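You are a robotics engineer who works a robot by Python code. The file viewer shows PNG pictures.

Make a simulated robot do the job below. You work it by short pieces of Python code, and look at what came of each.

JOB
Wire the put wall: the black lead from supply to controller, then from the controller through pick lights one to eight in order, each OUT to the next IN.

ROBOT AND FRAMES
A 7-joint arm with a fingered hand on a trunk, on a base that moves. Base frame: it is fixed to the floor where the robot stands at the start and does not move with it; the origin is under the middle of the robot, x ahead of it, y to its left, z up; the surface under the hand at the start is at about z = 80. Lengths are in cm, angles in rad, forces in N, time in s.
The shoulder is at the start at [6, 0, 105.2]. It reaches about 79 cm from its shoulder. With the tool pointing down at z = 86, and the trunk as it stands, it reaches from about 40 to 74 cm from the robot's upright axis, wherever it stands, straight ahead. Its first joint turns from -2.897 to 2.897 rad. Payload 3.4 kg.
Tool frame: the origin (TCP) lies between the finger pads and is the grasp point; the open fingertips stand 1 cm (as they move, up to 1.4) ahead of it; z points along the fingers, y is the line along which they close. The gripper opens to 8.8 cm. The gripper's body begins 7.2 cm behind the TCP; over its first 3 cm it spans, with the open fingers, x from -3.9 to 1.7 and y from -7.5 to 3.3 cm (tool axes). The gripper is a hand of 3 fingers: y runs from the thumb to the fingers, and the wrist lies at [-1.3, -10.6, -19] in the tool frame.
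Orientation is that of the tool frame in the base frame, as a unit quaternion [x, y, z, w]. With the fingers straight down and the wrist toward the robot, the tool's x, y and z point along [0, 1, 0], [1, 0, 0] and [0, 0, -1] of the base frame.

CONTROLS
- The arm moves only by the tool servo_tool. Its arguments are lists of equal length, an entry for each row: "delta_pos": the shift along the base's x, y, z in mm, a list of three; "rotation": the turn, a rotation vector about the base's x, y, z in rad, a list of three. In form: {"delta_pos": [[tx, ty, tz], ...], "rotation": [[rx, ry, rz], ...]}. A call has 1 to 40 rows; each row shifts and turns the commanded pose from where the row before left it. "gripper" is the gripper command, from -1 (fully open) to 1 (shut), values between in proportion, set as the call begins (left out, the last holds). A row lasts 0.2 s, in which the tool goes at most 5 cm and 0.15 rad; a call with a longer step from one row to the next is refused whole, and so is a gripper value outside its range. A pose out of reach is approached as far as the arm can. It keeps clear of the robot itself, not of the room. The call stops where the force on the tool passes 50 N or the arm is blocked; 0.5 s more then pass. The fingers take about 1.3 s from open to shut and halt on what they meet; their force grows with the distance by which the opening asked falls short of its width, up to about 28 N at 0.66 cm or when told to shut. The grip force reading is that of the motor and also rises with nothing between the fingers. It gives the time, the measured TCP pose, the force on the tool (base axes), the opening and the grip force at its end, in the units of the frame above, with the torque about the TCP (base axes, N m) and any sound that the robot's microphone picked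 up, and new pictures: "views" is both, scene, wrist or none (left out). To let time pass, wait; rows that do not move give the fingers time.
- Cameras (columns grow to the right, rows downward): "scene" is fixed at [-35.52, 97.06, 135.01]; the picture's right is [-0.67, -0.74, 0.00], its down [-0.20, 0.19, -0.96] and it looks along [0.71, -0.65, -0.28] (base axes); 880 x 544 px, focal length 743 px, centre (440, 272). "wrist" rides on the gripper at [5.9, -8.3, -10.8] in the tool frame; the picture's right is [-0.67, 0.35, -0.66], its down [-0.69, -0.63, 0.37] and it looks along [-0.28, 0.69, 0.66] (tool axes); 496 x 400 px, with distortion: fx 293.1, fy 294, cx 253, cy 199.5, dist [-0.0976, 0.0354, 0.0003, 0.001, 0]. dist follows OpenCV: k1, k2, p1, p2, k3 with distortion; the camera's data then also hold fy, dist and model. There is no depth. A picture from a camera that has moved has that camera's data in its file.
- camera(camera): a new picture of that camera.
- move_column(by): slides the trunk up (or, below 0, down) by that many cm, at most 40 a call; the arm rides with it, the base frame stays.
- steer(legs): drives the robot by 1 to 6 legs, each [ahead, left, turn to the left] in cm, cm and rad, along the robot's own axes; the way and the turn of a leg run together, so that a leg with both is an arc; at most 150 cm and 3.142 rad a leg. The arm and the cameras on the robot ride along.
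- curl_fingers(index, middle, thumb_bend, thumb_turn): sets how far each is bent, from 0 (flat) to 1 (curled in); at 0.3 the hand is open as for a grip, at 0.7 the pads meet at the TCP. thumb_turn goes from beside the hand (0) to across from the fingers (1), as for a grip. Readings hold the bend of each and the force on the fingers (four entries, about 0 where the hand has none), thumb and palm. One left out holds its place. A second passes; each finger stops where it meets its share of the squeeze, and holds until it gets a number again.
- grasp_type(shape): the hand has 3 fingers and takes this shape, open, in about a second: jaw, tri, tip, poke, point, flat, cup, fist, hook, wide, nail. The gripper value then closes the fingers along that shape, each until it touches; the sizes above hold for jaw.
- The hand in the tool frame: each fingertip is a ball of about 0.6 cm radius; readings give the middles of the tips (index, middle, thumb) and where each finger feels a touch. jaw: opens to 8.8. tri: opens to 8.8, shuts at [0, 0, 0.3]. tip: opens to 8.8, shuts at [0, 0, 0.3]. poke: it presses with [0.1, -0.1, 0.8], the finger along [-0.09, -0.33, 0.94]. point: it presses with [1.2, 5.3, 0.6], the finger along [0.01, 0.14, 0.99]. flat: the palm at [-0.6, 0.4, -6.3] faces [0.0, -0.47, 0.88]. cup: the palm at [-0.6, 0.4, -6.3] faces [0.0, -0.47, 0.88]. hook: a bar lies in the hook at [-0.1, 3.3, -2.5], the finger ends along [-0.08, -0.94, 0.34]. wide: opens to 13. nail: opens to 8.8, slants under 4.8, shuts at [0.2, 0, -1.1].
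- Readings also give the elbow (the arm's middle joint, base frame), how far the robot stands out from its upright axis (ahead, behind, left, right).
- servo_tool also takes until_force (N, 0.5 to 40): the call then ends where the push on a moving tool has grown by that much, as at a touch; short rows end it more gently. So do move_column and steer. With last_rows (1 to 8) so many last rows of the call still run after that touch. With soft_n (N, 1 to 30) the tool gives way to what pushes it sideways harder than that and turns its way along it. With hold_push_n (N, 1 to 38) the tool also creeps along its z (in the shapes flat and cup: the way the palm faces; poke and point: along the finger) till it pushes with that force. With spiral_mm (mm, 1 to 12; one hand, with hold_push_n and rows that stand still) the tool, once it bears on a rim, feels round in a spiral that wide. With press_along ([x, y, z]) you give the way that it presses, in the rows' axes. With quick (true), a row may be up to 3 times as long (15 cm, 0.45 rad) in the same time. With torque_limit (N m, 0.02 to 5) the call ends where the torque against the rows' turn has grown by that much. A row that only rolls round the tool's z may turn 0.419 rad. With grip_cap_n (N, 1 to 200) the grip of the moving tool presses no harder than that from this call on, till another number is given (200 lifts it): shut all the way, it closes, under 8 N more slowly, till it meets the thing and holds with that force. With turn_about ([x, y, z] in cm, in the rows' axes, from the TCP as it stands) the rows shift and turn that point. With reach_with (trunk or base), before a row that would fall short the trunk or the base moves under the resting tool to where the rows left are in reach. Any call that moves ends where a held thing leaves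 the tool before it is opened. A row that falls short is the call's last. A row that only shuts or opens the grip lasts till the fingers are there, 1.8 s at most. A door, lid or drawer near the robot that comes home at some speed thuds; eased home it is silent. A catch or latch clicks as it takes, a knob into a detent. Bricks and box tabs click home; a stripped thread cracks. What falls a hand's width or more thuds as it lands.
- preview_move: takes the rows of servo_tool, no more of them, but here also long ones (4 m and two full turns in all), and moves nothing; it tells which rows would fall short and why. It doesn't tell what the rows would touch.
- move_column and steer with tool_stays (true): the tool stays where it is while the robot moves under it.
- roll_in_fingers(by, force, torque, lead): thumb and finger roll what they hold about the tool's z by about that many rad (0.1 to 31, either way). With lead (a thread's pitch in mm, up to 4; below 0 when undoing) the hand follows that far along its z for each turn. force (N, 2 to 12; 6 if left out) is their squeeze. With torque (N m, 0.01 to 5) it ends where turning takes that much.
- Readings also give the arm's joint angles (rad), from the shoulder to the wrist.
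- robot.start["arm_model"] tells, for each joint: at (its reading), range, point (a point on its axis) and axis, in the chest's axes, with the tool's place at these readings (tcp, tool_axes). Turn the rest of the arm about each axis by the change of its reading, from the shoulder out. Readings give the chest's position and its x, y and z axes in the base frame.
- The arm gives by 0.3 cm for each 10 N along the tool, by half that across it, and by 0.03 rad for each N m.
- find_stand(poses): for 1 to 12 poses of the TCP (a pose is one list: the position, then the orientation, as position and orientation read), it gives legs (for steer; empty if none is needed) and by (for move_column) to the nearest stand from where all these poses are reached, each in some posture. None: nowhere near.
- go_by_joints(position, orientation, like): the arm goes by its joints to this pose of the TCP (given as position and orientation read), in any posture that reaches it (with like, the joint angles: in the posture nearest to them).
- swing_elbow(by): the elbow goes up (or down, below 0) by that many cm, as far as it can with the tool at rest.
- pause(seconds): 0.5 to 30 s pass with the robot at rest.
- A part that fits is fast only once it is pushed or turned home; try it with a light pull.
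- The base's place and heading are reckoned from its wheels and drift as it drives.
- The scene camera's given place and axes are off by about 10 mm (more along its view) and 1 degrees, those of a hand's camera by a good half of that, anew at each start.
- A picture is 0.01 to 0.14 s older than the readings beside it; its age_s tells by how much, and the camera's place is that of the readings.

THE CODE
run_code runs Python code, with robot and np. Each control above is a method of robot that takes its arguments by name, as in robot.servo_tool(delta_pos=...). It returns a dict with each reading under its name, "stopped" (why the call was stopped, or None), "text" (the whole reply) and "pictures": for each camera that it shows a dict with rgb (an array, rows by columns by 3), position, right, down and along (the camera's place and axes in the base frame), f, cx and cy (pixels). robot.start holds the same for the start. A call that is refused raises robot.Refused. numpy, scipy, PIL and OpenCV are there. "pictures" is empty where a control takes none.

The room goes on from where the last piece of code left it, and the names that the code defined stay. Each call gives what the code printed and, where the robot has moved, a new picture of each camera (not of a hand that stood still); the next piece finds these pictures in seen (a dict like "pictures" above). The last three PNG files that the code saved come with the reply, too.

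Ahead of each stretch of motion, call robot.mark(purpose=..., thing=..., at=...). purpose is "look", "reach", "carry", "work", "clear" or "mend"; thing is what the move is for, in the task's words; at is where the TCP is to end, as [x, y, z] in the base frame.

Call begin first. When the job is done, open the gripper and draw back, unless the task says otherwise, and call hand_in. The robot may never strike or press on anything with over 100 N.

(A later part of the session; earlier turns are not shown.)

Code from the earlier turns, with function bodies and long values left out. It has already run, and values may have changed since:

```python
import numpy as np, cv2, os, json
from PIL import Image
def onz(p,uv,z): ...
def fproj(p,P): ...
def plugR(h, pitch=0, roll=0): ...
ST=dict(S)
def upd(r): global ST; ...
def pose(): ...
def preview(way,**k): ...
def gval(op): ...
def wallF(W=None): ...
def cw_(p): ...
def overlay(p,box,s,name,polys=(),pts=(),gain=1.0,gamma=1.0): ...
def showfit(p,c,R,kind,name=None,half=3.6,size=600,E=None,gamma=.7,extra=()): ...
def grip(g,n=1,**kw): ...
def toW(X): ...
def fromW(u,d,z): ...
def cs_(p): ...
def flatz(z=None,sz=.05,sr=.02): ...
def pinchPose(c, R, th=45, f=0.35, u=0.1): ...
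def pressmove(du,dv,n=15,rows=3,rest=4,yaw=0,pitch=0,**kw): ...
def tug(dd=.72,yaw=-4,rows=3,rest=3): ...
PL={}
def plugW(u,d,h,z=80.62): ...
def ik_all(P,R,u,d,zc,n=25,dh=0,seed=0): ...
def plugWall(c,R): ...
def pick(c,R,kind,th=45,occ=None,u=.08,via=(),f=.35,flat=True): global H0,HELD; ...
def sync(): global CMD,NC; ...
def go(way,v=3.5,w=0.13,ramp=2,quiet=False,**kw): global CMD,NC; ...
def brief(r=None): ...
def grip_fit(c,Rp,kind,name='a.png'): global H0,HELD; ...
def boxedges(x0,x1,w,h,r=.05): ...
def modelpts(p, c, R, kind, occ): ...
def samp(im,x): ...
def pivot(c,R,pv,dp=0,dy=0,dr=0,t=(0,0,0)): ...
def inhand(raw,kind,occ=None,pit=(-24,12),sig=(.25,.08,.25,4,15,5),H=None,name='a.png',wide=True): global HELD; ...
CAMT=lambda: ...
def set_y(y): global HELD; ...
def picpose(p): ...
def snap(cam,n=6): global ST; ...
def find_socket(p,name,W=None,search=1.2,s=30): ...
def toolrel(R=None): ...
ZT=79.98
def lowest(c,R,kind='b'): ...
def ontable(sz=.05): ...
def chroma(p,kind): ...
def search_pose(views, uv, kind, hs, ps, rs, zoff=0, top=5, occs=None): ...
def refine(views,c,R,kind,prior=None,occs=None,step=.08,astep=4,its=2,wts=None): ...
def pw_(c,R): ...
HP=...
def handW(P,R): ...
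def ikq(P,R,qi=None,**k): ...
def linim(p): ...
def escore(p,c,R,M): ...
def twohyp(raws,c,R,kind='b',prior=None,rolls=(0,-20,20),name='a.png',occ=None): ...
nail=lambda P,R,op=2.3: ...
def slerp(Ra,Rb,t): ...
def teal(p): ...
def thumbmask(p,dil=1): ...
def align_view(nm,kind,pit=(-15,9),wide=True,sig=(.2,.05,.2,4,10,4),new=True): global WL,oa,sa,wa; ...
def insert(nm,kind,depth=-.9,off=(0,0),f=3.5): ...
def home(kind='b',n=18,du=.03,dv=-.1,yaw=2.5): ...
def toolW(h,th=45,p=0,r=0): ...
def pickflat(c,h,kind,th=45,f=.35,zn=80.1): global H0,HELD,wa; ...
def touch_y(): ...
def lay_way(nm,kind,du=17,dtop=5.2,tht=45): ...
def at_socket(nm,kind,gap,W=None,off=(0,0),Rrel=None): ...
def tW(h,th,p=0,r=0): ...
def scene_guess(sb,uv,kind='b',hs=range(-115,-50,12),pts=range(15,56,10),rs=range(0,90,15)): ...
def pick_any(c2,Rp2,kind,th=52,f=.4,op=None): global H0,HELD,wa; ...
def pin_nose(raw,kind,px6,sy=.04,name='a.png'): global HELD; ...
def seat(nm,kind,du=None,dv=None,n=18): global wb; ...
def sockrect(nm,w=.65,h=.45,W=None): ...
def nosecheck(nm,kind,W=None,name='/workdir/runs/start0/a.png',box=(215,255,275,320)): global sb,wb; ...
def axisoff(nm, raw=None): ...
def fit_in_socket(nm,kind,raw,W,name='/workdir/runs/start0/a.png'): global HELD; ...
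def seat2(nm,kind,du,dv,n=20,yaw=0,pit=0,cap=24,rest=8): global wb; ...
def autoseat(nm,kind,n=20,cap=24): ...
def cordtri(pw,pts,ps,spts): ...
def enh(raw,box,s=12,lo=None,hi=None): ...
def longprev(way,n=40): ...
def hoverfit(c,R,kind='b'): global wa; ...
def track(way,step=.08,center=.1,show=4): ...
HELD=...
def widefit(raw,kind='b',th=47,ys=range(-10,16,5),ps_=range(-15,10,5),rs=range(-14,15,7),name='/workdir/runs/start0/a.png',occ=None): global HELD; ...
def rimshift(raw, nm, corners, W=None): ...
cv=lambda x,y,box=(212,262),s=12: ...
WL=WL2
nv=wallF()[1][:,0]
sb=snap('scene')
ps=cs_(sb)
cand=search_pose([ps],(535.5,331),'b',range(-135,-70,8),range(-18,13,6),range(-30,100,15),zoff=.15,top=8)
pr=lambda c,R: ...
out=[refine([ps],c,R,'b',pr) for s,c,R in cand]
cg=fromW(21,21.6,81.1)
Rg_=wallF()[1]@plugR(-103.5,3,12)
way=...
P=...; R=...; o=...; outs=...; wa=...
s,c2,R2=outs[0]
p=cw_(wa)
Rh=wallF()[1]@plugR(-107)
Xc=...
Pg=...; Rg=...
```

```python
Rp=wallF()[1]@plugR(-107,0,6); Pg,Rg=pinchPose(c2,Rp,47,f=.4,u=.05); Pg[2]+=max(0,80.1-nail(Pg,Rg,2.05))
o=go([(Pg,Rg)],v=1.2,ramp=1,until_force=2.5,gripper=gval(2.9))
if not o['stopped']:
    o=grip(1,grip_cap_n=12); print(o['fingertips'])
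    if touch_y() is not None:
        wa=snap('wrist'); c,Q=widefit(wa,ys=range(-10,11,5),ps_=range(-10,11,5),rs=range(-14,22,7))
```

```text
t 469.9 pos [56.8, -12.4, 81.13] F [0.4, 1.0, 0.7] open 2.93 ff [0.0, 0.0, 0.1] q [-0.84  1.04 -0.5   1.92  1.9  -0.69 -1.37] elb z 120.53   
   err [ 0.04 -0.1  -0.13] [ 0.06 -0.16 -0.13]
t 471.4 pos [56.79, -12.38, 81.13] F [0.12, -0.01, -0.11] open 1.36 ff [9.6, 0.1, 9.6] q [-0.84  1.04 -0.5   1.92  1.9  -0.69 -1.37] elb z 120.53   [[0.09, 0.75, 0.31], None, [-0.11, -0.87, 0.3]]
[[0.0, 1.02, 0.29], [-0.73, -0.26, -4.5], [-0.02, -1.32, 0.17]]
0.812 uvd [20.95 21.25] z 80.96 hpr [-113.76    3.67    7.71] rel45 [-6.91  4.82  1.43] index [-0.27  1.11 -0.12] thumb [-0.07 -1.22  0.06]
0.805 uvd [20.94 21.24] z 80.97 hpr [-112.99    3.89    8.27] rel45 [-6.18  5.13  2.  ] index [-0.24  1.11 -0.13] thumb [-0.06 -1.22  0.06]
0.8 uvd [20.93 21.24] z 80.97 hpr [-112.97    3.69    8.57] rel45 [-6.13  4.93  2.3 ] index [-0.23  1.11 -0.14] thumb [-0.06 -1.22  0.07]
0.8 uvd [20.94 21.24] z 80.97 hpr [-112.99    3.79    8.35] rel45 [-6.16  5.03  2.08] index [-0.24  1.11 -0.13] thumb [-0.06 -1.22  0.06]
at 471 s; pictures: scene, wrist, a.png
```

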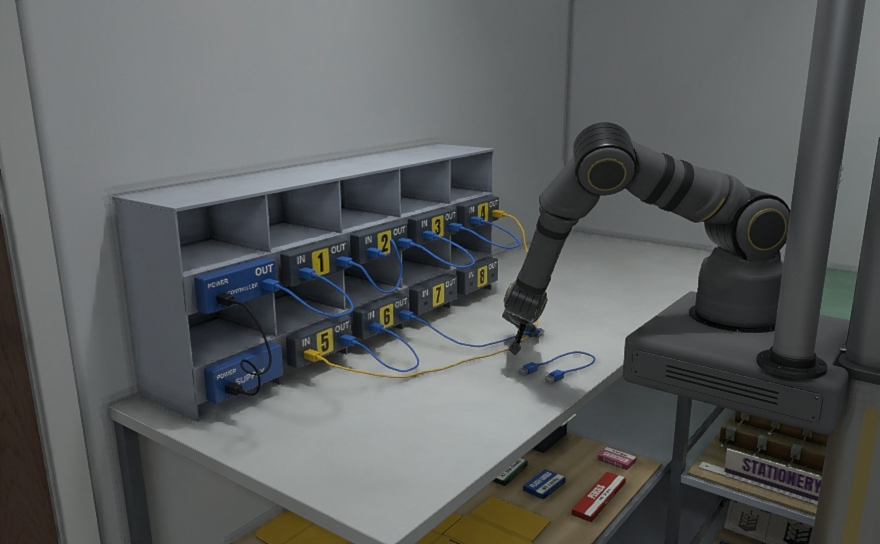

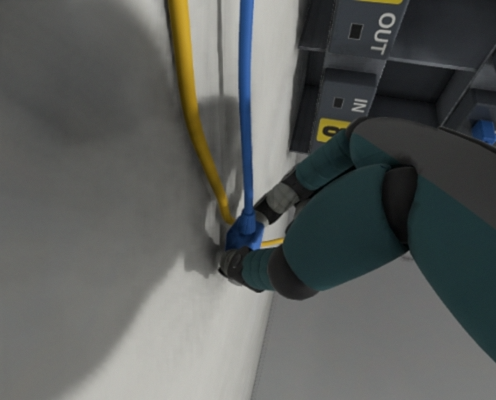

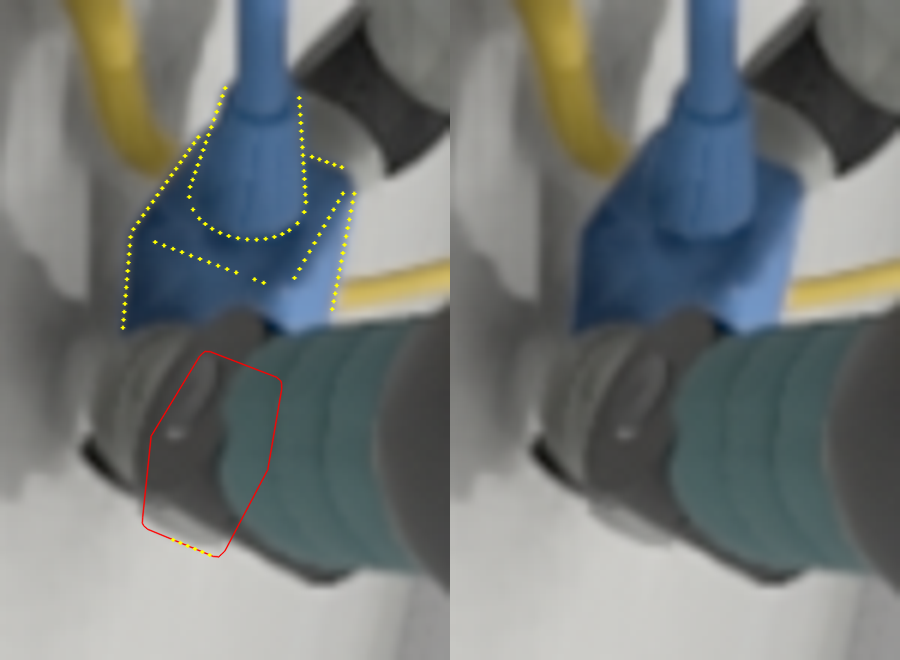

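```python
P,R=pose(); HELD=(HELD[0],HELD[1]@plugR(3,0,0)); Pf,Rf=at_socket('7I','b',1.9); handW(Pf,Rf)
way=[(P+[0,0,3],R),(fromW(18,18.5,85.8),slerp(R,Rf,.35)),(fromW(14.5,15,85.8),slerp(R,Rf,.8)),(Pf-nv*6,Rf),(Pf,Rf)]
o=preview(way+[at_socket('7I','b',-1.7)],v=2,w=.12,ramp=3)
if 'every row' in o['text']:
    robot.mark(purpose='carry',thing='blue lead, free plug to 7 IN',at=Pf.tolist())
    o=go(way,v=2,w=.12,ramp=3,grip_cap_n=14); print(o['fingertips'])
    if touch_y() is not None:
        set_y(touch_y()); align_view('7I','b',pit=(-9,9),sig=(.2,.05,.2,3,8,4))
        p=cw_(wa); box=(218,265,273,315)
        a=overlay(wa,box,12,None,[(fproj(p,sockrect('7I',.69,.5,WL)),(0,255,0))],gamma=.6)
        Image.fromarray(np.concatenate([a,enh(wa,box,12,35,110)],1)).save('/workdir/runs/start0/b.png')
```

```text
{'index': [10.1, 4.6, 85.1], 'thumb': [14.7, 4.3, 85.3], 'knuckle': [9.6, 9.5, 89.1], 'palm': [14.6, 10.0, 91.4], 'flange': [19.1, 13.7, 95.3], 'wrist': [23.4, 17.6, 99.0], 'cam': [22.7, 16.5, 88.8], 'thumbbase': [17.1, 7.5, 88.1]}
26 rows; every row is in reach
fingertips at the last pose, as now bent (base frame): [[74.7, 0.7, 85.2], [71.9, -1.2, 88.9], [75.2, -1.5, 85.3]]
t 476.9 pos [71.26, -0.85, 85.3] F [-0.2, -0.2, -0.2] open 1.2 ff [11.9, 0.1, 11.9] q [-0.36  1.12 -0.66  1.55 -1.08 -1.14 -0.23] elb z 119.17   [[0.14, 0.74, 0.35], None, [0.0, -0.9, 0.23]]
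   err [ 0.13  0.08 -0.07] [-0.15 -0.17 -0.12]
[[0.11, 0.99, 0.28], [-0.8, -0.17, -4.95], [-0.01, -1.24, 0.22]]
w7I 7I
CW [-0.01  0.71  0.35] [-0.2   0.43 -0.21] WALL [ 73.36  12.19 100.26] 11.23
  w7I 1 mean [-0.34 -0.03] chi 0.18
local shift u,v,d [-0.01  0.02  0.  ]
inhand 0.66 [-0.13  0.01  0.01 -0.84 -2.46 -0.29] alt pitch [-1.75 -1.8  -1.75] | rel wall hpr [-1.02 -2.57 -0.42] tip uvd [ 12.42 -15.07   1.84] pinch in plug [-0.06 -0.02 -0.08]
at 477 s; pictures: scene, wrist, a.png, b.png
```

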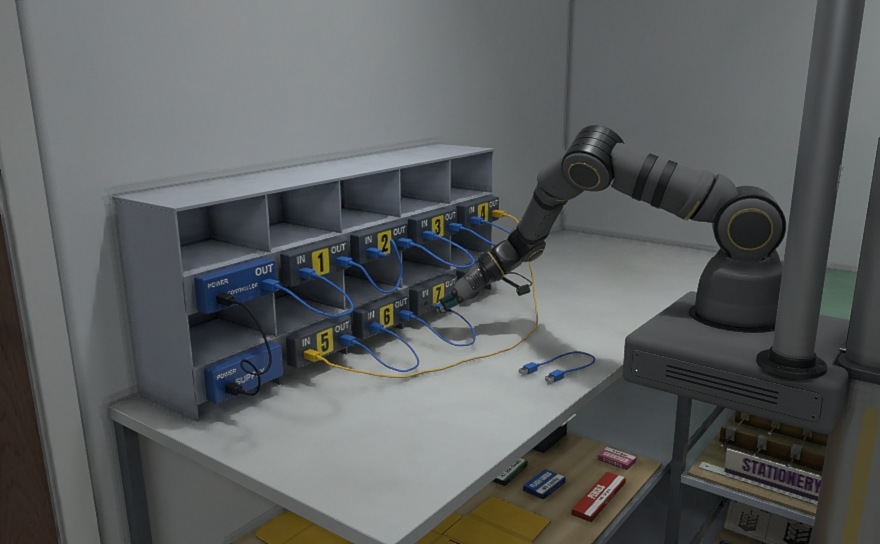

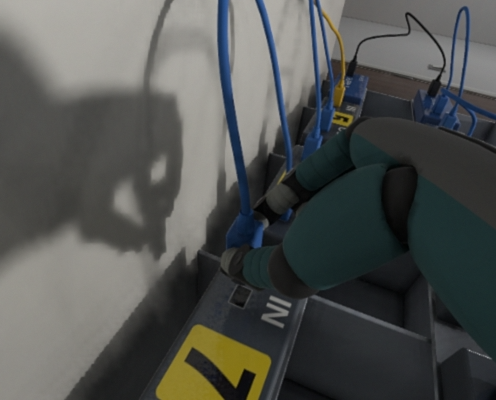

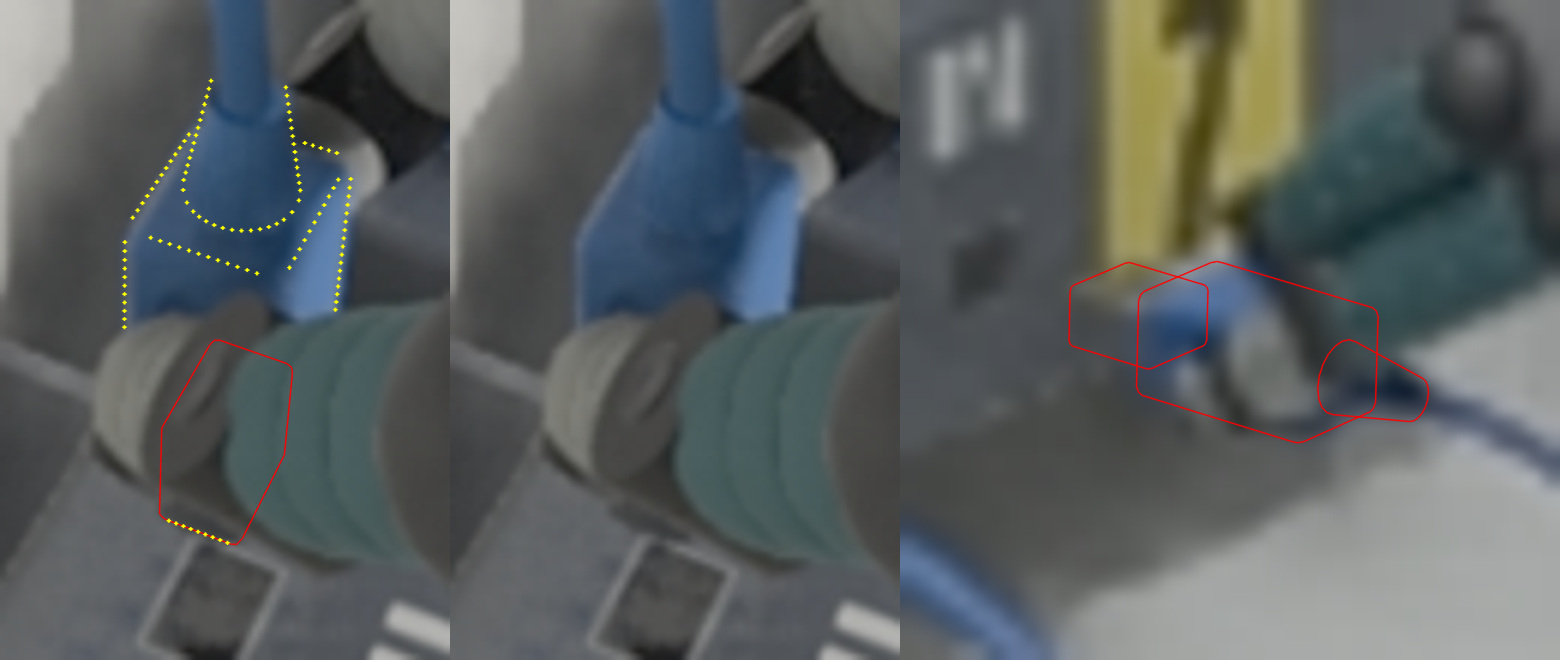

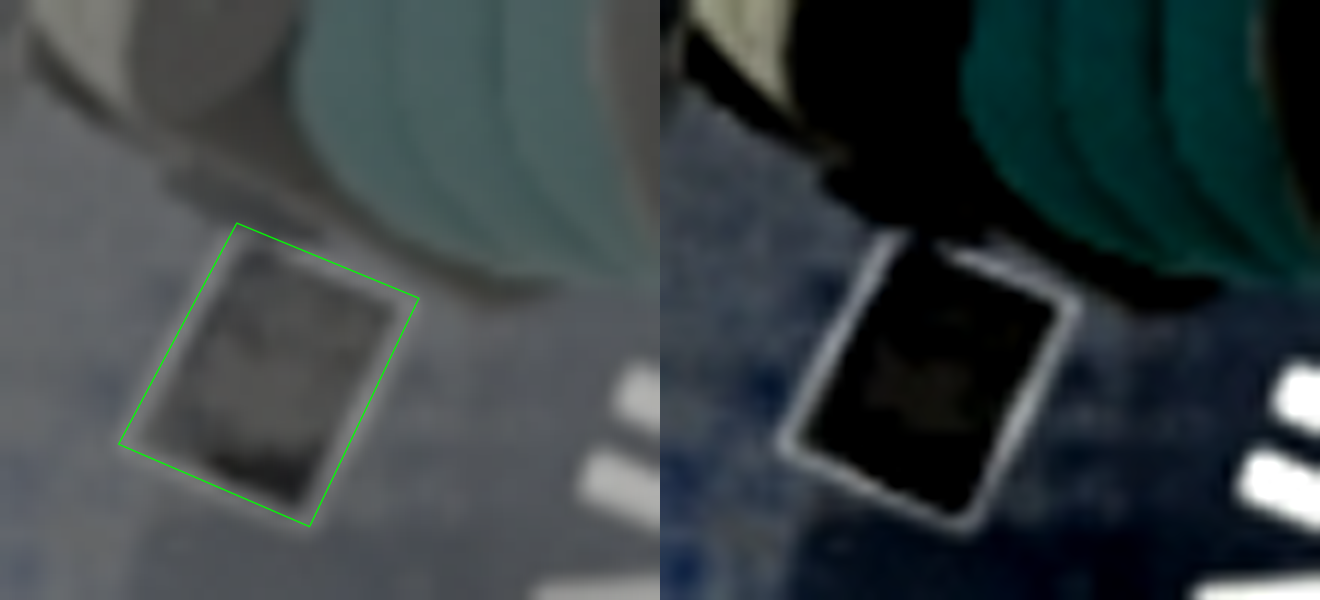

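```python
o=insert('7I','b',off=(0.03,0.0)); print(o['fingertips']); nosecheck('7I','b')
```

```text
t 479.0 pos [73.57, -0.58, 85.48] F [2.5, 0.7, -0.7] open 1.18 ff [11.9, 0.0, 12.1] q [-0.31  1.18 -0.67  1.37 -1.17 -1.14 -0.08] elb z 117.59 STOP stopped in row 7: the force on the tool changed by as much as was aske  [[0.15, 0.73, 0.29], None, [-0.03, -0.93, 0.23]]
   err [-0.42 -0.17  0.08] [-0.17 -0.15  0.16]
tip [ 12.6  -14.89  -0.45] F [-0.2  -0.7  -2.59]
[[0.11, 0.99, 0.28], [-0.8, -0.17, -4.95], [0.06, -1.31, 0.2]]
tip [ 12.48 -14.86  -0.57] hpr [-0.03 -0.12 -0.25]
at 479 s; pictures: scene, wrist, a.png
```

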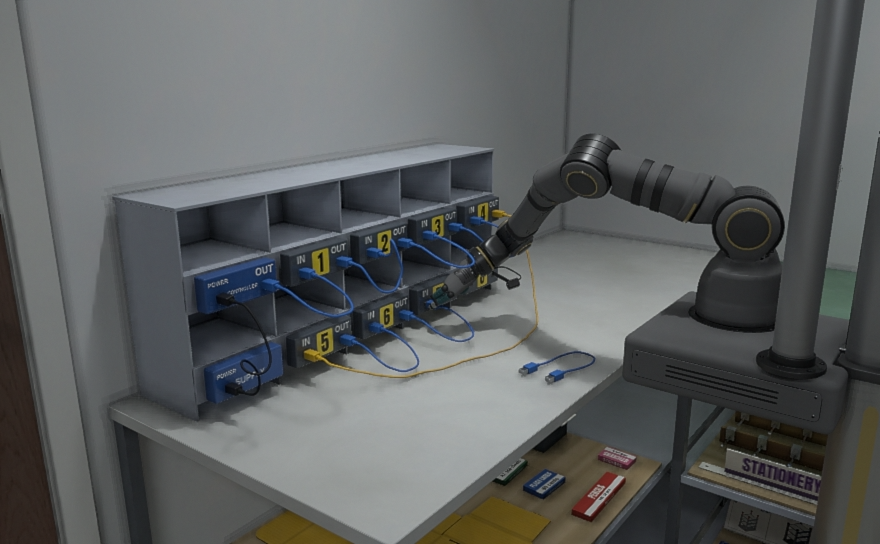

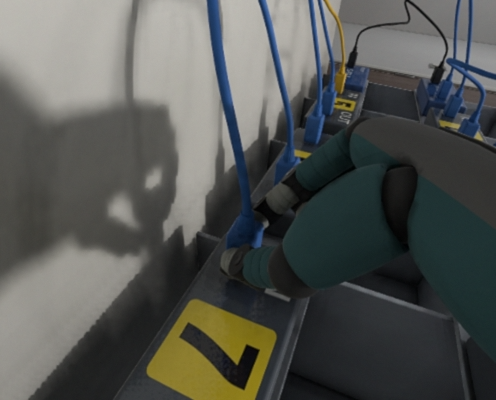

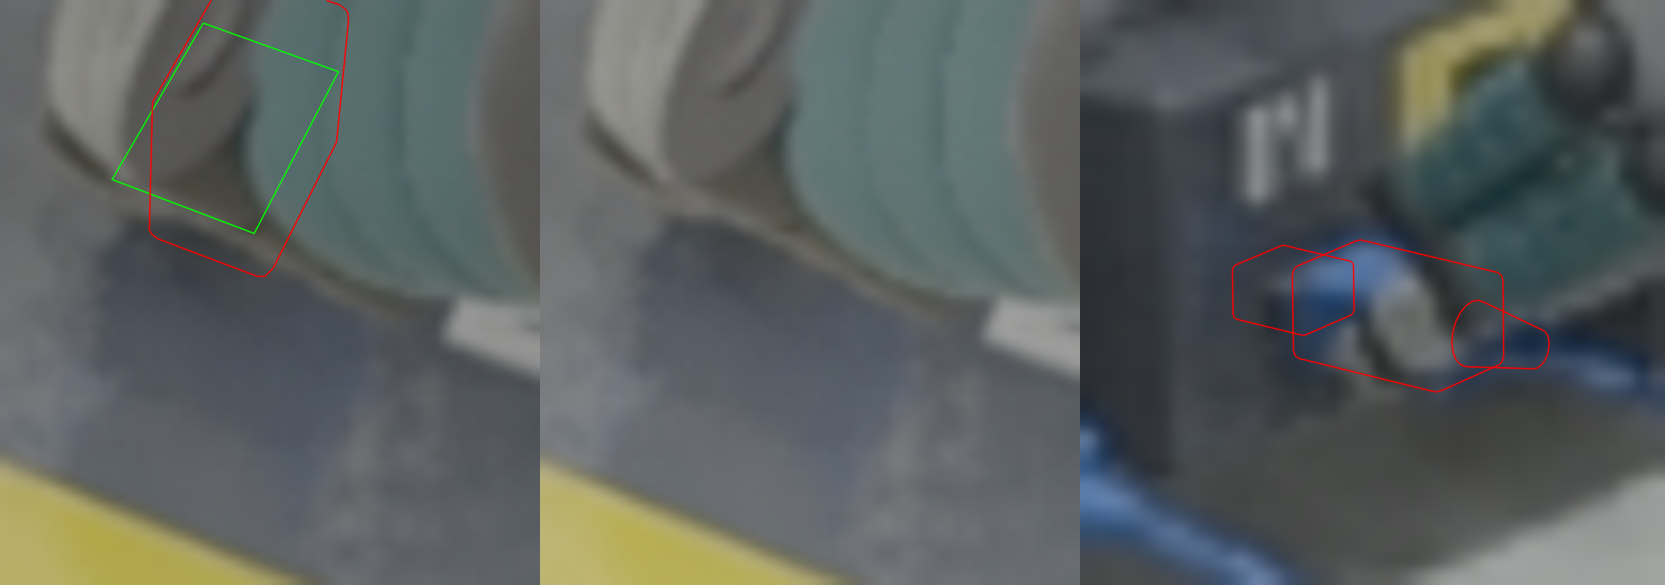

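```python
ok=seat2('7I','b',.02,-.06,20,yaw=2,cap=23); print(ST['fingertips'])
sb=snap('scene'); overlay(sb,(400,190,620,400),5,'/workdir/runs/start0/b.png',gamma=.65)
```

```text
t 481.5 pos [74.68, -0.37, 85.5] F [-14.82, -2.82, 0.13] open 1.08 ff [23.7, 0.0, 24.5] q [-0.26  1.24 -0.67  1.24 -1.21 -1.16 -0.01] elb z 116.19  HEARD snap [[0.1, 0.72, 0.26], None, [0.33, -0.83, 0.18]]
tip [ 12.51 -14.89  -1.58] F [-0.12  0.13 15.09] end 18.21794131765065
t 482.8 pos [74.45, -0.44, 85.52] F [3.68, 0.59, 0.76] open 0.97 ff [21.3, 0.1, 21.5] q [-0.29  1.2  -0.66  1.31 -1.18 -1.14 -0.04] elb z 116.99   [[0.1, 0.82, 0.32], None, [0.07, -0.78, 0.26]]
pull [ 0.14  0.76 -3.72]
[[-0.02, 1.18, 0.32], [-0.78, -0.22, -5.05], [0.26, -1.11, 0.18]]
at 483 s; pictures: scene, wrist, b.png
```

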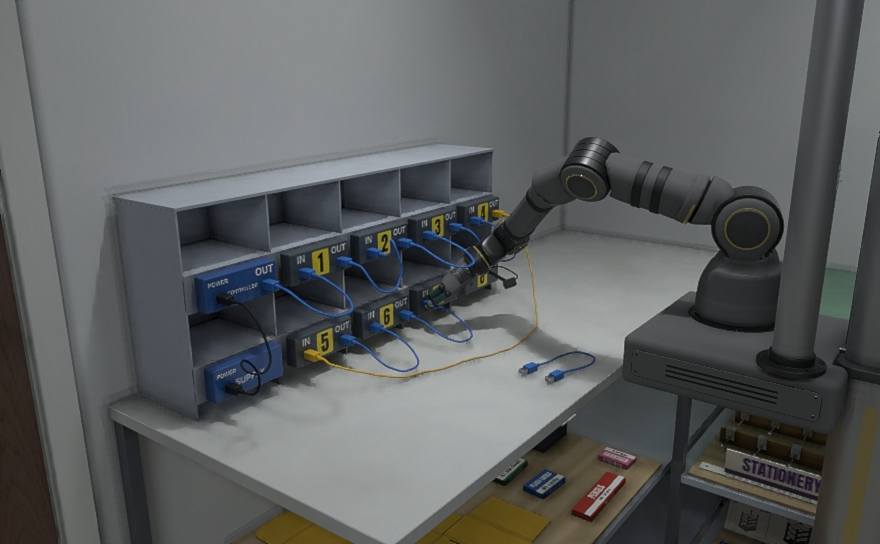

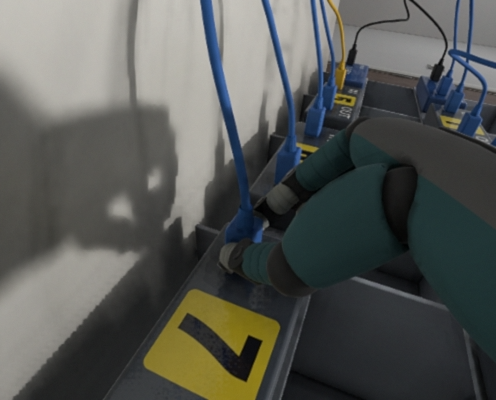

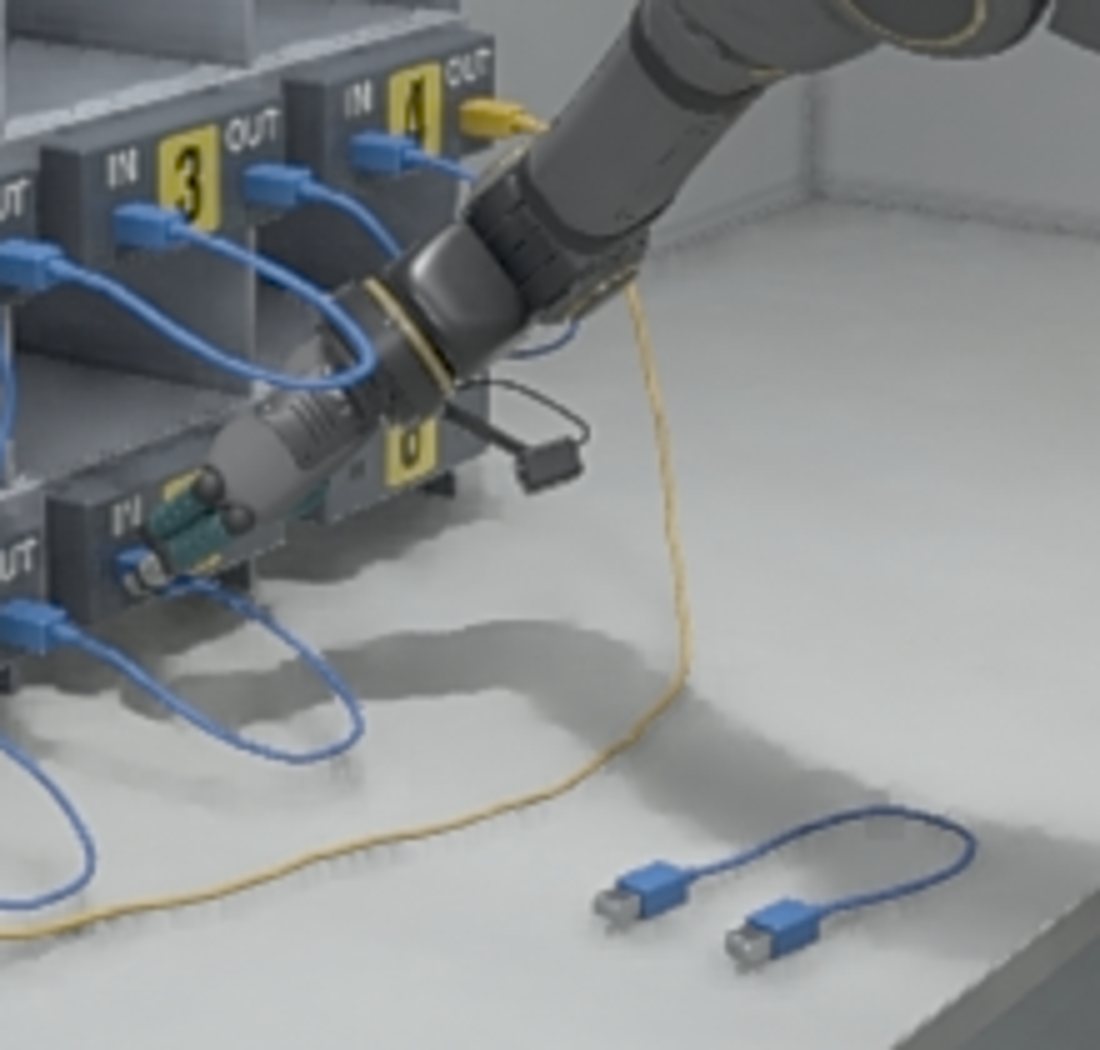

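```python
ps=cs_(sb)
for k in ['G2','G1']:
    c,R=plugW(*PL[k],80.66); s,c,R=refine([ps],c,R,'b',flatz(z=80.66)); print(k,round(s,2),pw_(c,R))
cG,RG=plugW(4.55,35.0,81,80.66); Pg,Rg=pinchPose(cG,RG,51); handW(Pg,Rg)
P,R=pose(); Ph=Pg+[0,0,3.3]-Rg[:,2]*.8
way=[(P-nv*2.6+[0,0,1.9],R),(fromW(12,14,88),tW(3,47)),(fromW(10,24,89),tW(30,48)),(fromW(7,32.5,87.5),tW(68,50)),(Ph,Rg)]
for w in way: handW(*w)
o=preview(way+[(Pg,Rg)],v=3.3,w=.13,ramp=2.5)
Rt=tW(0,51)
carry=[(Pg+[0,0,5],Rg),(fromW(7,32,98),tW(62,51)),(fromW(13,26,111),tW(28,51)),(fromW(21,22,115),tW(4,51)),(fromW(26,21,113),Rt),(fromW(26,21,93),Rt),(fromW(23,18,87),Rt),(fromW(21.5,1.5,85.6),tW(0,46))]
track(way+[(Pg,Rg)]+carry,center=.03); o=longprev(way+[(Pg,Rg)]+carry)
```

```text
G2 0.93 uvd [ 5.29 29.79] z 80.66 hpr [75.52  0.16 -0.02]
G1 0.81 uvd [ 4.59 35.23] z 80.68 hpr [93.96  0.42  0.48]
{'index': [4.6, 37.3, 80.8], 'thumb': [5.3, 32.8, 80.8], 'knuckle': [9.3, 38.8, 84.7], 'palm': [11.0, 34.0, 86.8], 'flange': [15.6, 30.3, 90.4], 'wrist': [20.6, 26.8, 93.9], 'cam': [19.0, 27.6, 83.8], 'thumbbase': [8.9, 31.0, 83.5]}
{'index': [10.3, 4.0, 87.2], 'thumb': [14.9, 3.6, 87.3], 'knuckle': [9.9, 8.7, 91.4], 'palm': [14.9, 9.0, 93.6], 'flange': [19.5, 12.3, 97.6], 'wrist': [24.0, 16.0, 101.5], 'cam': [23.2, 15.4, 91.3], 'thumbbase': [17.4, 6.5, 90.3]}
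{'index': [9.7, 13.9, 87.8], 'thumb': [14.3, 13.7, 87.8], 'knuckle': [9.2, 18.5, 92.1], 'palm': [14.3, 19.1, 94.2], 'flange': [18.9, 22.6, 98.1], 'wrist': [23.3, 26.4, 101.9], 'cam': [22.2, 25.8, 91.7], 'thumbbase': [16.7, 16.7, 90.7]}
{'index': [7.9, 25.0, 88.8], 'thumb': [11.9, 22.7, 88.8], 'knuckle': [9.6, 29.4, 93.0], 'palm': [14.4, 27.6, 95.1], 'flange': [20.1, 28.7, 98.9], 'wrist': [25.8, 30.2, 102.7], 'cam': [24.5, 29.9, 92.5], 'thumbbase': [15.5, 24.3, 91.7]}
{'index': [5.9, 34.5, 87.3], 'thumb': [7.6, 30.3, 87.3], 'knuckle': [10.1, 37.0, 91.4], 'palm': [12.8, 32.7, 93.4], 'flange': [18.1, 30.1, 97.1], 'wrist': [23.7, 27.8, 100.7], 'cam': [22.2, 28.3, 90.5], 'thumbbase': [11.6, 29.4, 90.1]}
{'index': [5.2, 37.4, 84.6], 'thumb': [5.9, 32.9, 84.6], 'knuckle': [9.9, 38.9, 88.5], 'palm': [11.6, 34.1, 90.6], 'flange': [16.2, 30.4, 94.2], 'wrist': [21.2, 26.9, 97.7], 'cam': [19.6, 27.7, 87.6], 'thumbbase': [9.5, 31.1, 87.3]}
19 rows; every row is in reach
fingertips at the last pose, as now bent (base frame): [[38.6, 0.5, 80.7], [40.0, -3.1, 84.5], [40.8, 0.4, 80.6]]
[12.6  4.  87.4] [-0.34  1.08 -0.69  1.5  -1.19 -1.17 -0.11] err 0.00 margin 0.84 jump 0.10
[12. 14. 88.] [-0.47  0.84 -0.71  2.02 -1.11 -1.21 -0.37] err 0.00 margin 0.54 jump 0.12
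[10. 24. 89.] [-0.46  0.78 -0.78  2.16 -1.5  -1.49 -0.65] err 0.00 margin 0.40 jump 0.08
[ 7.  32.5 87.5] [-0.47  0.87 -0.72  2.06 -1.93 -1.65 -0.99] err 0.00 margin 0.36 jump 0.06
[ 5.8 35.2 84.8] [-0.49  0.96 -0.65  2.   -2.02 -1.63 -1.11] err 0.00 margin 0.36 jump 0.07
[ 5.1 35.1 81. ] [-0.46  1.08 -0.58  1.93 -1.96 -1.59 -1.14] err 0.00 margin 0.40 jump 0.06
[ 5.1 35.1 86. ] [-0.51  0.91 -0.65  2.02 -2.04 -1.63 -1.08] err 0.00 margin 0.38 jump 0.08
[ 7. 32. 98.] [-0.58  0.47 -0.87  2.17 -2.05 -1.66 -0.71] err 0.00 margin 0.34 jump 0.08
[ 13.  26. 111.] [-0.69 -0.14 -1.05  2.15 -2.17 -1.3   0.02] err 0.00 margin 0.36 jump 0.12
[ 21.  22. 115.] [-0.56 -0.24 -0.99  2.07 -2.2  -1.06  0.31] err 0.00 margin 0.43 jump 0.06
[ 26.  21. 113.] [-0.57 -0.02 -1.2   2.02 -2.02 -1.21  0.14] err 0.00 margin 0.52 jump 0.13
[26. 21. 93.] [-0.17  0.7  -0.87  2.17 -1.4  -1.46 -0.53] err 0.00 margin 0.39 jump 0.09
[23. 18. 87.] [-0.15  0.88 -0.7   2.07 -1.21 -1.4  -0.59] err 0.00 margin 0.42 jump 0.07
[21.5  1.5 85.6] [-0.07  1.21 -0.62  1.24 -1.27 -1.17 -0.01] err 0.00 margin 0.57 jump 0.14
[ 1  3  5  8  9 10 11 13 16 18 19 22 23 26] every row is in reach
at 483 s; pictures: scene, wrist
```

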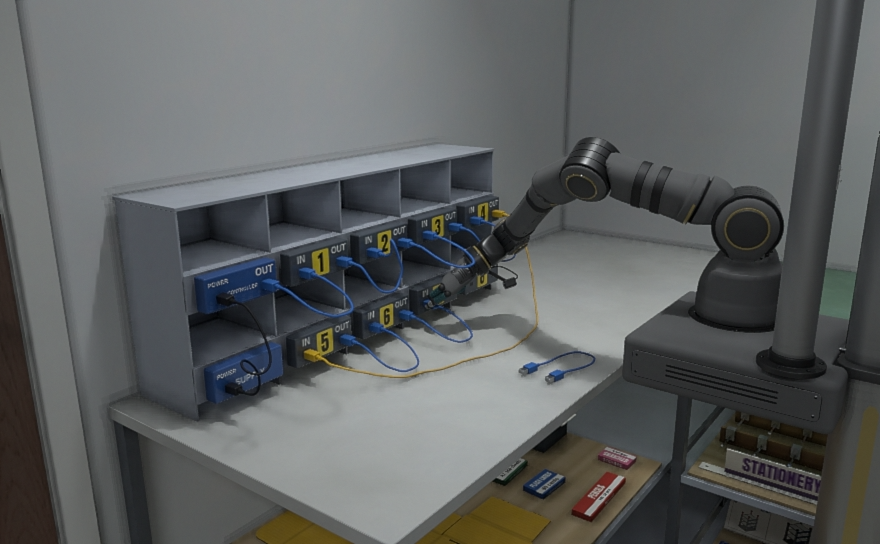

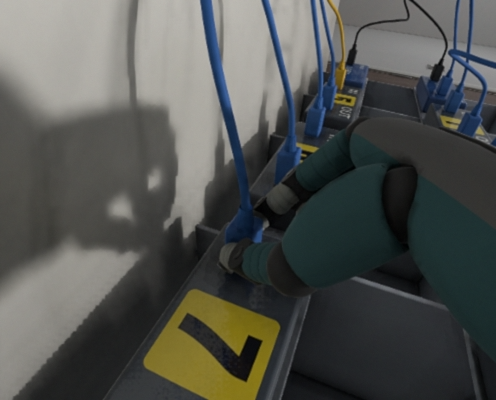

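```python
cG,RG=plugW(4.6,35.15,86,80.66); Pg,Rg=pinchPose(cG,RG,51); Ph=Pg+[0,0,3.3]-Rg[:,2]*.8; way[-1]=(Ph,Rg)
robot.mark(purpose='clear',thing='plug in 7 IN',at=way[1][0].tolist())
grip(gval(3.3),grip_cap_n=15); sync(); P,R=pose(); way[0]=(P-nv*2.6+[0,0,1.9],R)
robot.mark(purpose='reach',thing='blue lead for 7 OUT to 8 IN, first plug',at=Pg.tolist())
o=go(way,v=3.3,w=.13,ramp=2.5)
c,R=hoverfit(cG,RG)
```

```text
t 485.1 pos [74.37, -0.45, 85.57] F [0.59, 0.12, -0.13] open 3.27 ff [0.0, 0.2, 0.0] q [-0.29  1.2  -0.67  1.31 -1.18 -1.14 -0.04] elb z 116.81   
t 489.1 pos [39.8, -0.33, 84.64] F [-0.4, 0.4, -0.2] open 3.29 ff [0.0, 0.0, 0.0] q [-0.56  1.01 -0.7   1.95 -2.04 -1.69 -1.14] elb z 121.67   
   err [-0.14  0.05 -0.12] [-0.21 -0.28 -0.08]
plug [40.08  0.07 80.51] h,p,r [90.66 -0.16 -0.53] n [119] med [np.float64(0.16)] sd [0.03 0.04 0.02] [0.59 0.27 0.38] 
uvd [ 5.41 35.01] z 80.51 hpr [79.43 -0.16 -0.53]
at 489 s; pictures: scene, wrist, a.png
```

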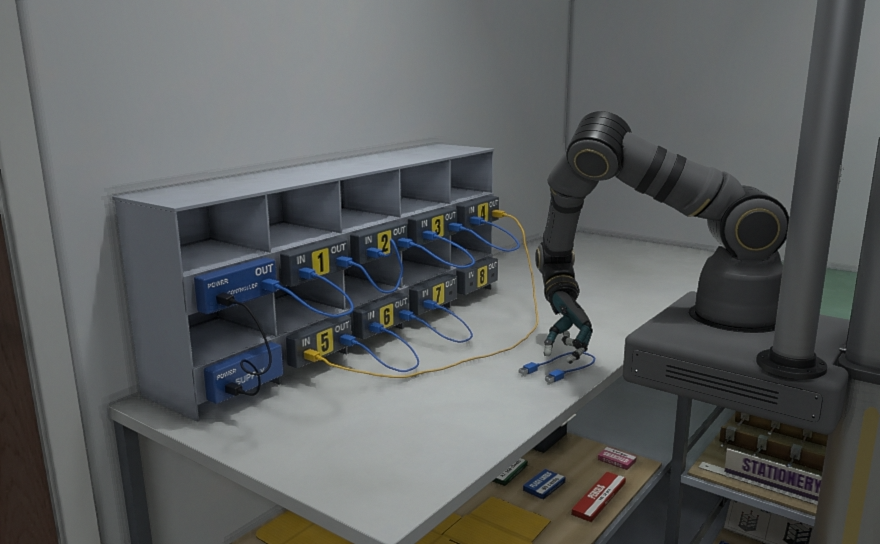

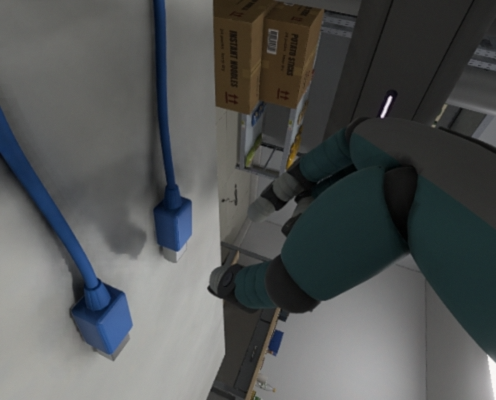

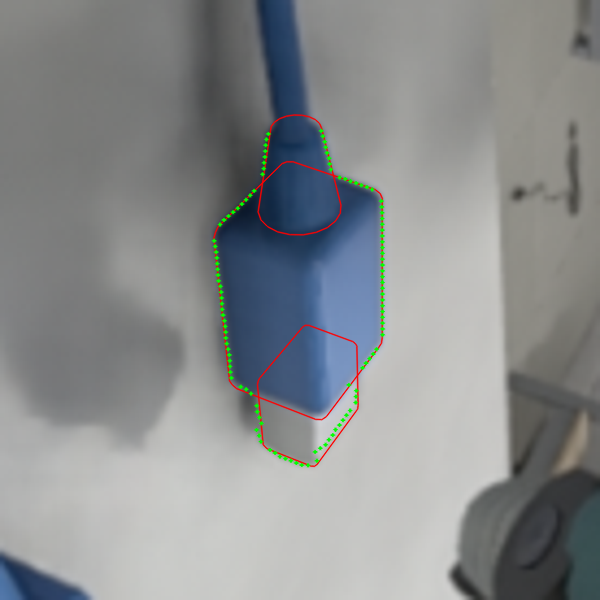

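```python
s,cs2,Rs2=refine([ps],*plugW(5.4,35,80,80.66),'b',flatz(z=80.66)); print(s,pw_(cs2,Rs2))
c[2]=80.64
o=pickflat(c,80,'b',th=51,f=.4); print(o['fingertips'])
set_y(touch_y())
P,R=pose(); Rt=tW(0,51)
way=[(P+[0,0,5],R),(fromW(7.5,32,98),tW(62,51)),(fromW(13,26,111.5),tW(28,51)),(fromW(21,22,115.5),tW(4,51)),(fromW(26,21,114),Rt),(fromW(26.5,21,108),Rt),(fromW(26,21,94),Rt),(fromW(23,18,87),Rt),(fromW(21,11,85.7),tW(0,48))]
o=preview(way,v=3.5,w=.13,ramp=5.2)
```

```text
0.9255046334361496 uvd [ 5.1  35.25] z 80.68 hpr [76.76 -0.24 -0.23]
t 491.0 pos [40.01, -0.58, 80.95] F [-0.1, 0.3, 0.0] open 3.29 ff [0.0, 0.0, 0.0] q [-0.48  1.11 -0.64  1.93 -1.94 -1.64 -1.16] elb z 119.08   
   err [-0.08  0.   -0.03] [0.17 0.32 0.18]
t 492.8 pos [39.9, -0.56, 81.07] F [-0.23, 0.55, 2.91] open 1.07 ff [26.2, 0.1, 13.1] q [-0.48  1.11 -0.64  1.93 -1.94 -1.64 -1.16] elb z 119.08   [[0.55, 0.7, 0.6], None, [-0.29, -0.8, 0.24]]
inhand 0.38 [ 0.17 -0.01  0.07  0.44 -0.03 -0.4 ] alt pitch [-0.1  -0.15 -0.09] | rel wall hpr [80.44 -0.03 -0.4 ] tip uvd [  2.8  -19.55  34.7 ] pinch in plug [-0.5   0.01  0.18]
HELD [-0.17 -0.04  0.81] [ 0.4   6.23 -0.7 ]
[[0.35, 0.74, 0.29], [-0.67, -0.3, -4.52], [-0.49, -1.38, 0.15]]
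30 rows; every row is in reach
fingertips at the last pose, as now bent (base frame): [[66.7, -9.7, 85.2], [63.8, -11.5, 89.2], [67.4, -11.8, 85.7]]
at 493 s; pictures: scene, wrist, a.png
```

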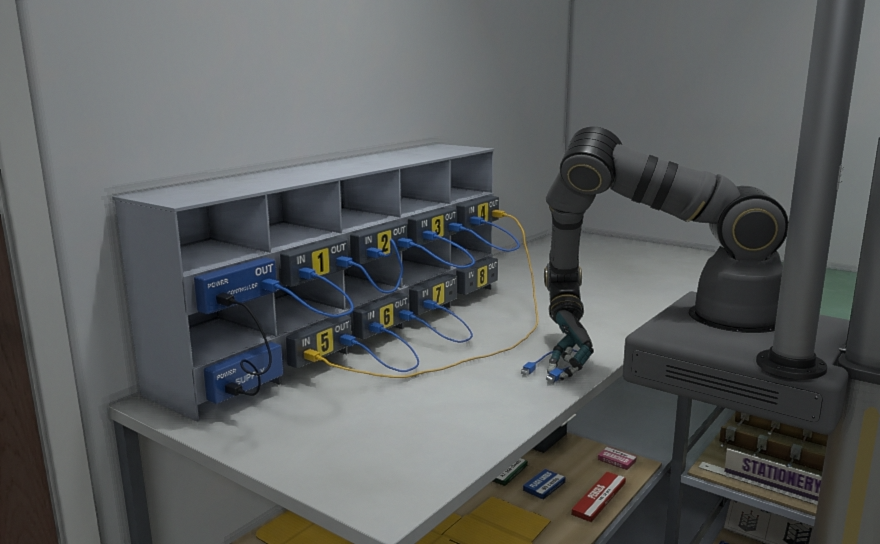

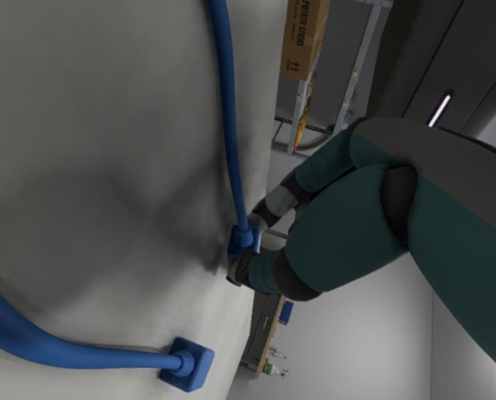

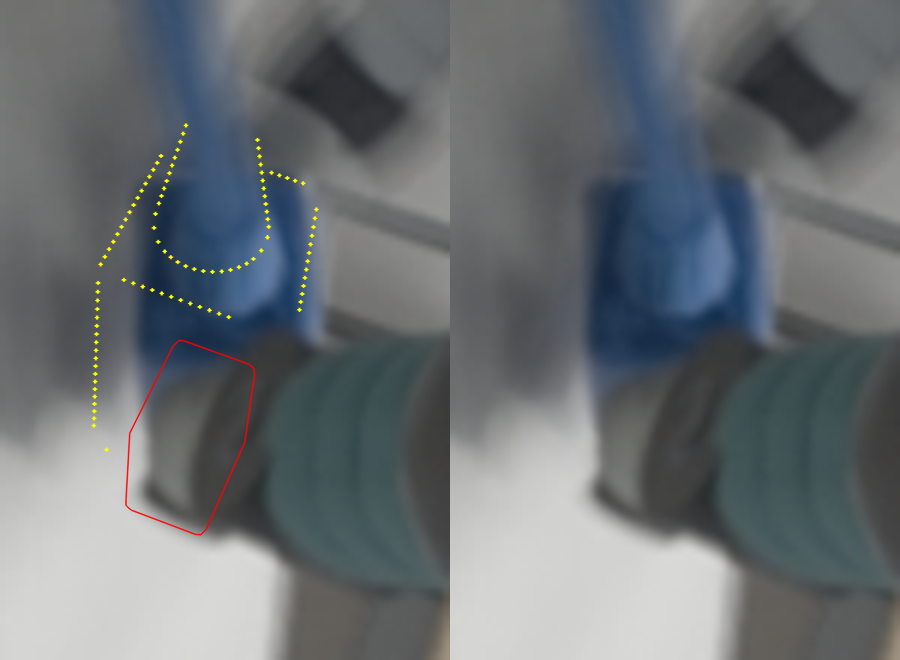

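```python
o=upd(robot.pause(seconds=.5)); brief(o); print(o['fingertips'],o['bend'])
wa=snap('wrist')
if touch_y() is not None: c,Q=widefit(wa,th=51,ys=range(-10,26,5),ps_=range(-15,11,5),rs=range(-28,15,7))
```

```text
t 493.7 pos [39.99, -0.68, 81.0] F [0.29, -0.21, 0.13] open 0.9 ff [12.6, 0.1, 12.5] q [-0.48  1.11 -0.64  1.93 -1.94 -1.64 -1.16] elb z 119.15   [[0.03, 0.63, 0.3], None, [-0.42, -1.06, 0.2]]
[[0.09, 0.84, 0.31], [-0.69, -0.22, -5.04], [-0.49, -1.39, 0.14]] [0.67, 1.0, 0.63, 1.0]
0.823 uvd [ 5.19 34.94] z 80.95 hpr [ 85.45  -5.16 -13.06] rel45 [  5.31   0.83 -12.68] index [-0.49  1.12  0.02] thumb [-0.42 -1.19  0.04]
0.821 uvd [ 5.19 34.93] z 80.95 hpr [ 84.84  -5.25 -12.78] rel45 [  4.7    0.75 -12.47] index [-0.51  1.13  0.01] thumb [-0.41 -1.18  0.05]
0.819 uvd [ 5.18 34.92] z 80.96 hpr [ 84.83  -5.78 -13.31] rel45 [  4.69   0.22 -13.  ] index [-0.52  1.13  0.02] thumb [-0.41 -1.18  0.03]
0.814 uvd [ 5.21 34.92] z 80.95 hpr [ 85.34  -5.49 -13.23] rel45 [  5.2    0.51 -12.87] index [-0.48  1.14  0.02] thumb [-0.39 -1.17  0.03]
at 494 s; pictures: scene, wrist, a.png
```

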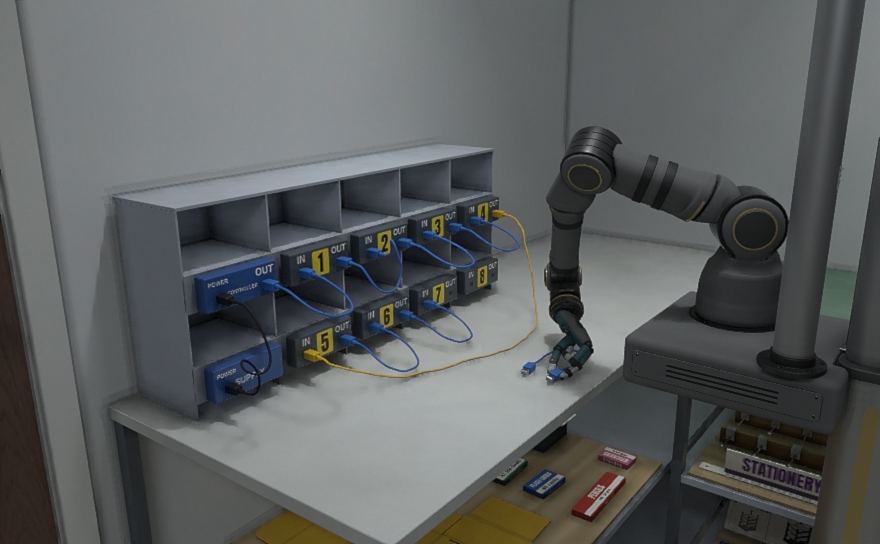

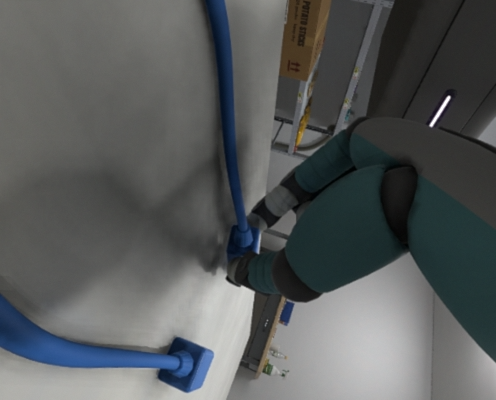

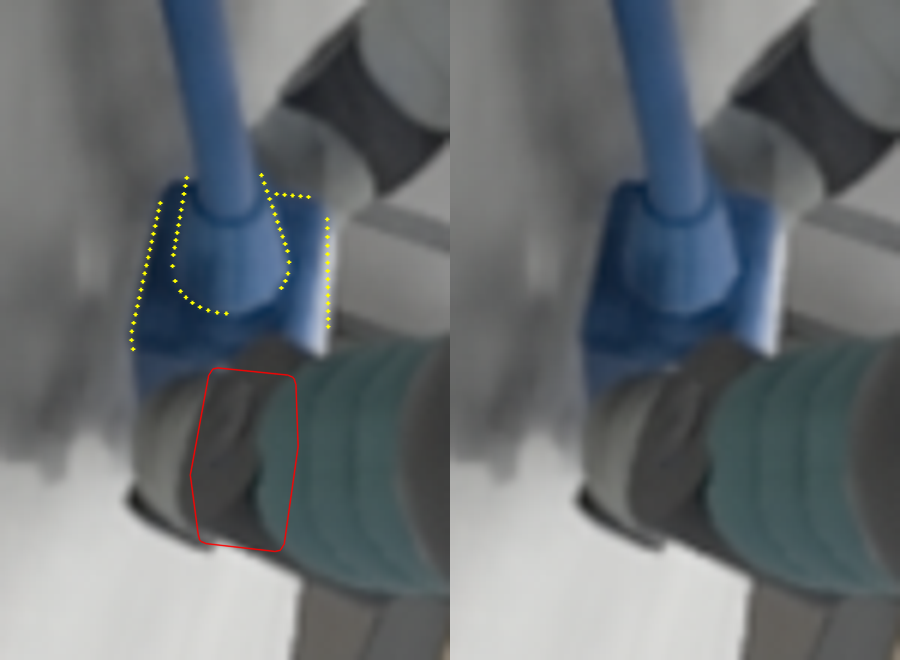

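```python
robot.mark(purpose='mend',thing='skewed pinch on the last lead\'s plug',at=pose()[0].tolist())
o=grip(gval(2.6),grip_cap_n=12); print(o['fingertips'])
wa=snap('wrist'); p=cw_(wa); occ=thumbmask(wa,3)
s,c,R=max((refine([p],fromW(5.3+a,35+b,80.62),wallF()[1]@plugR(h),'b',flatz(z=80.62,sz=.1),occs=[occ],its=1) for a in(-.2,.2) for b in(-.2,.2) for h in(78,86)),key=lambda x:x[0])
P,Rt=pose(); print(s,pw_(c,R),'pinch in plug',(P+Rt@np.array([0,0,.3])-c)@R)
M=modelpts(p,c,R,'b',occ); overlay(wa,(195,185,285,310),5,'/workdir/runs/start0/a.png',(),[(fproj(p,c+M[0]@R.T),(255,255,0))],gamma=.6)
```

```text
t 495.3 pos [39.99, -0.65, 81.0] F [-0.19, 0.26, 1.7] open 2.87 ff [0.0, 0.0, 0.1] q [-0.49  1.11 -0.64  1.93 -1.94 -1.64 -1.16] elb z 119.44   
[[0.01, 1.93, 0.35], [-0.69, -0.36, -4.16], [-0.11, -1.97, 0.26]]
0.8762364015676337 uvd [ 5.16 35.04] z 80.66 hpr [91.48 -0.07 -0.27] pinch in plug [-0.46  0.21  0.08]
at 495 s; pictures: scene, wrist, a.png
```

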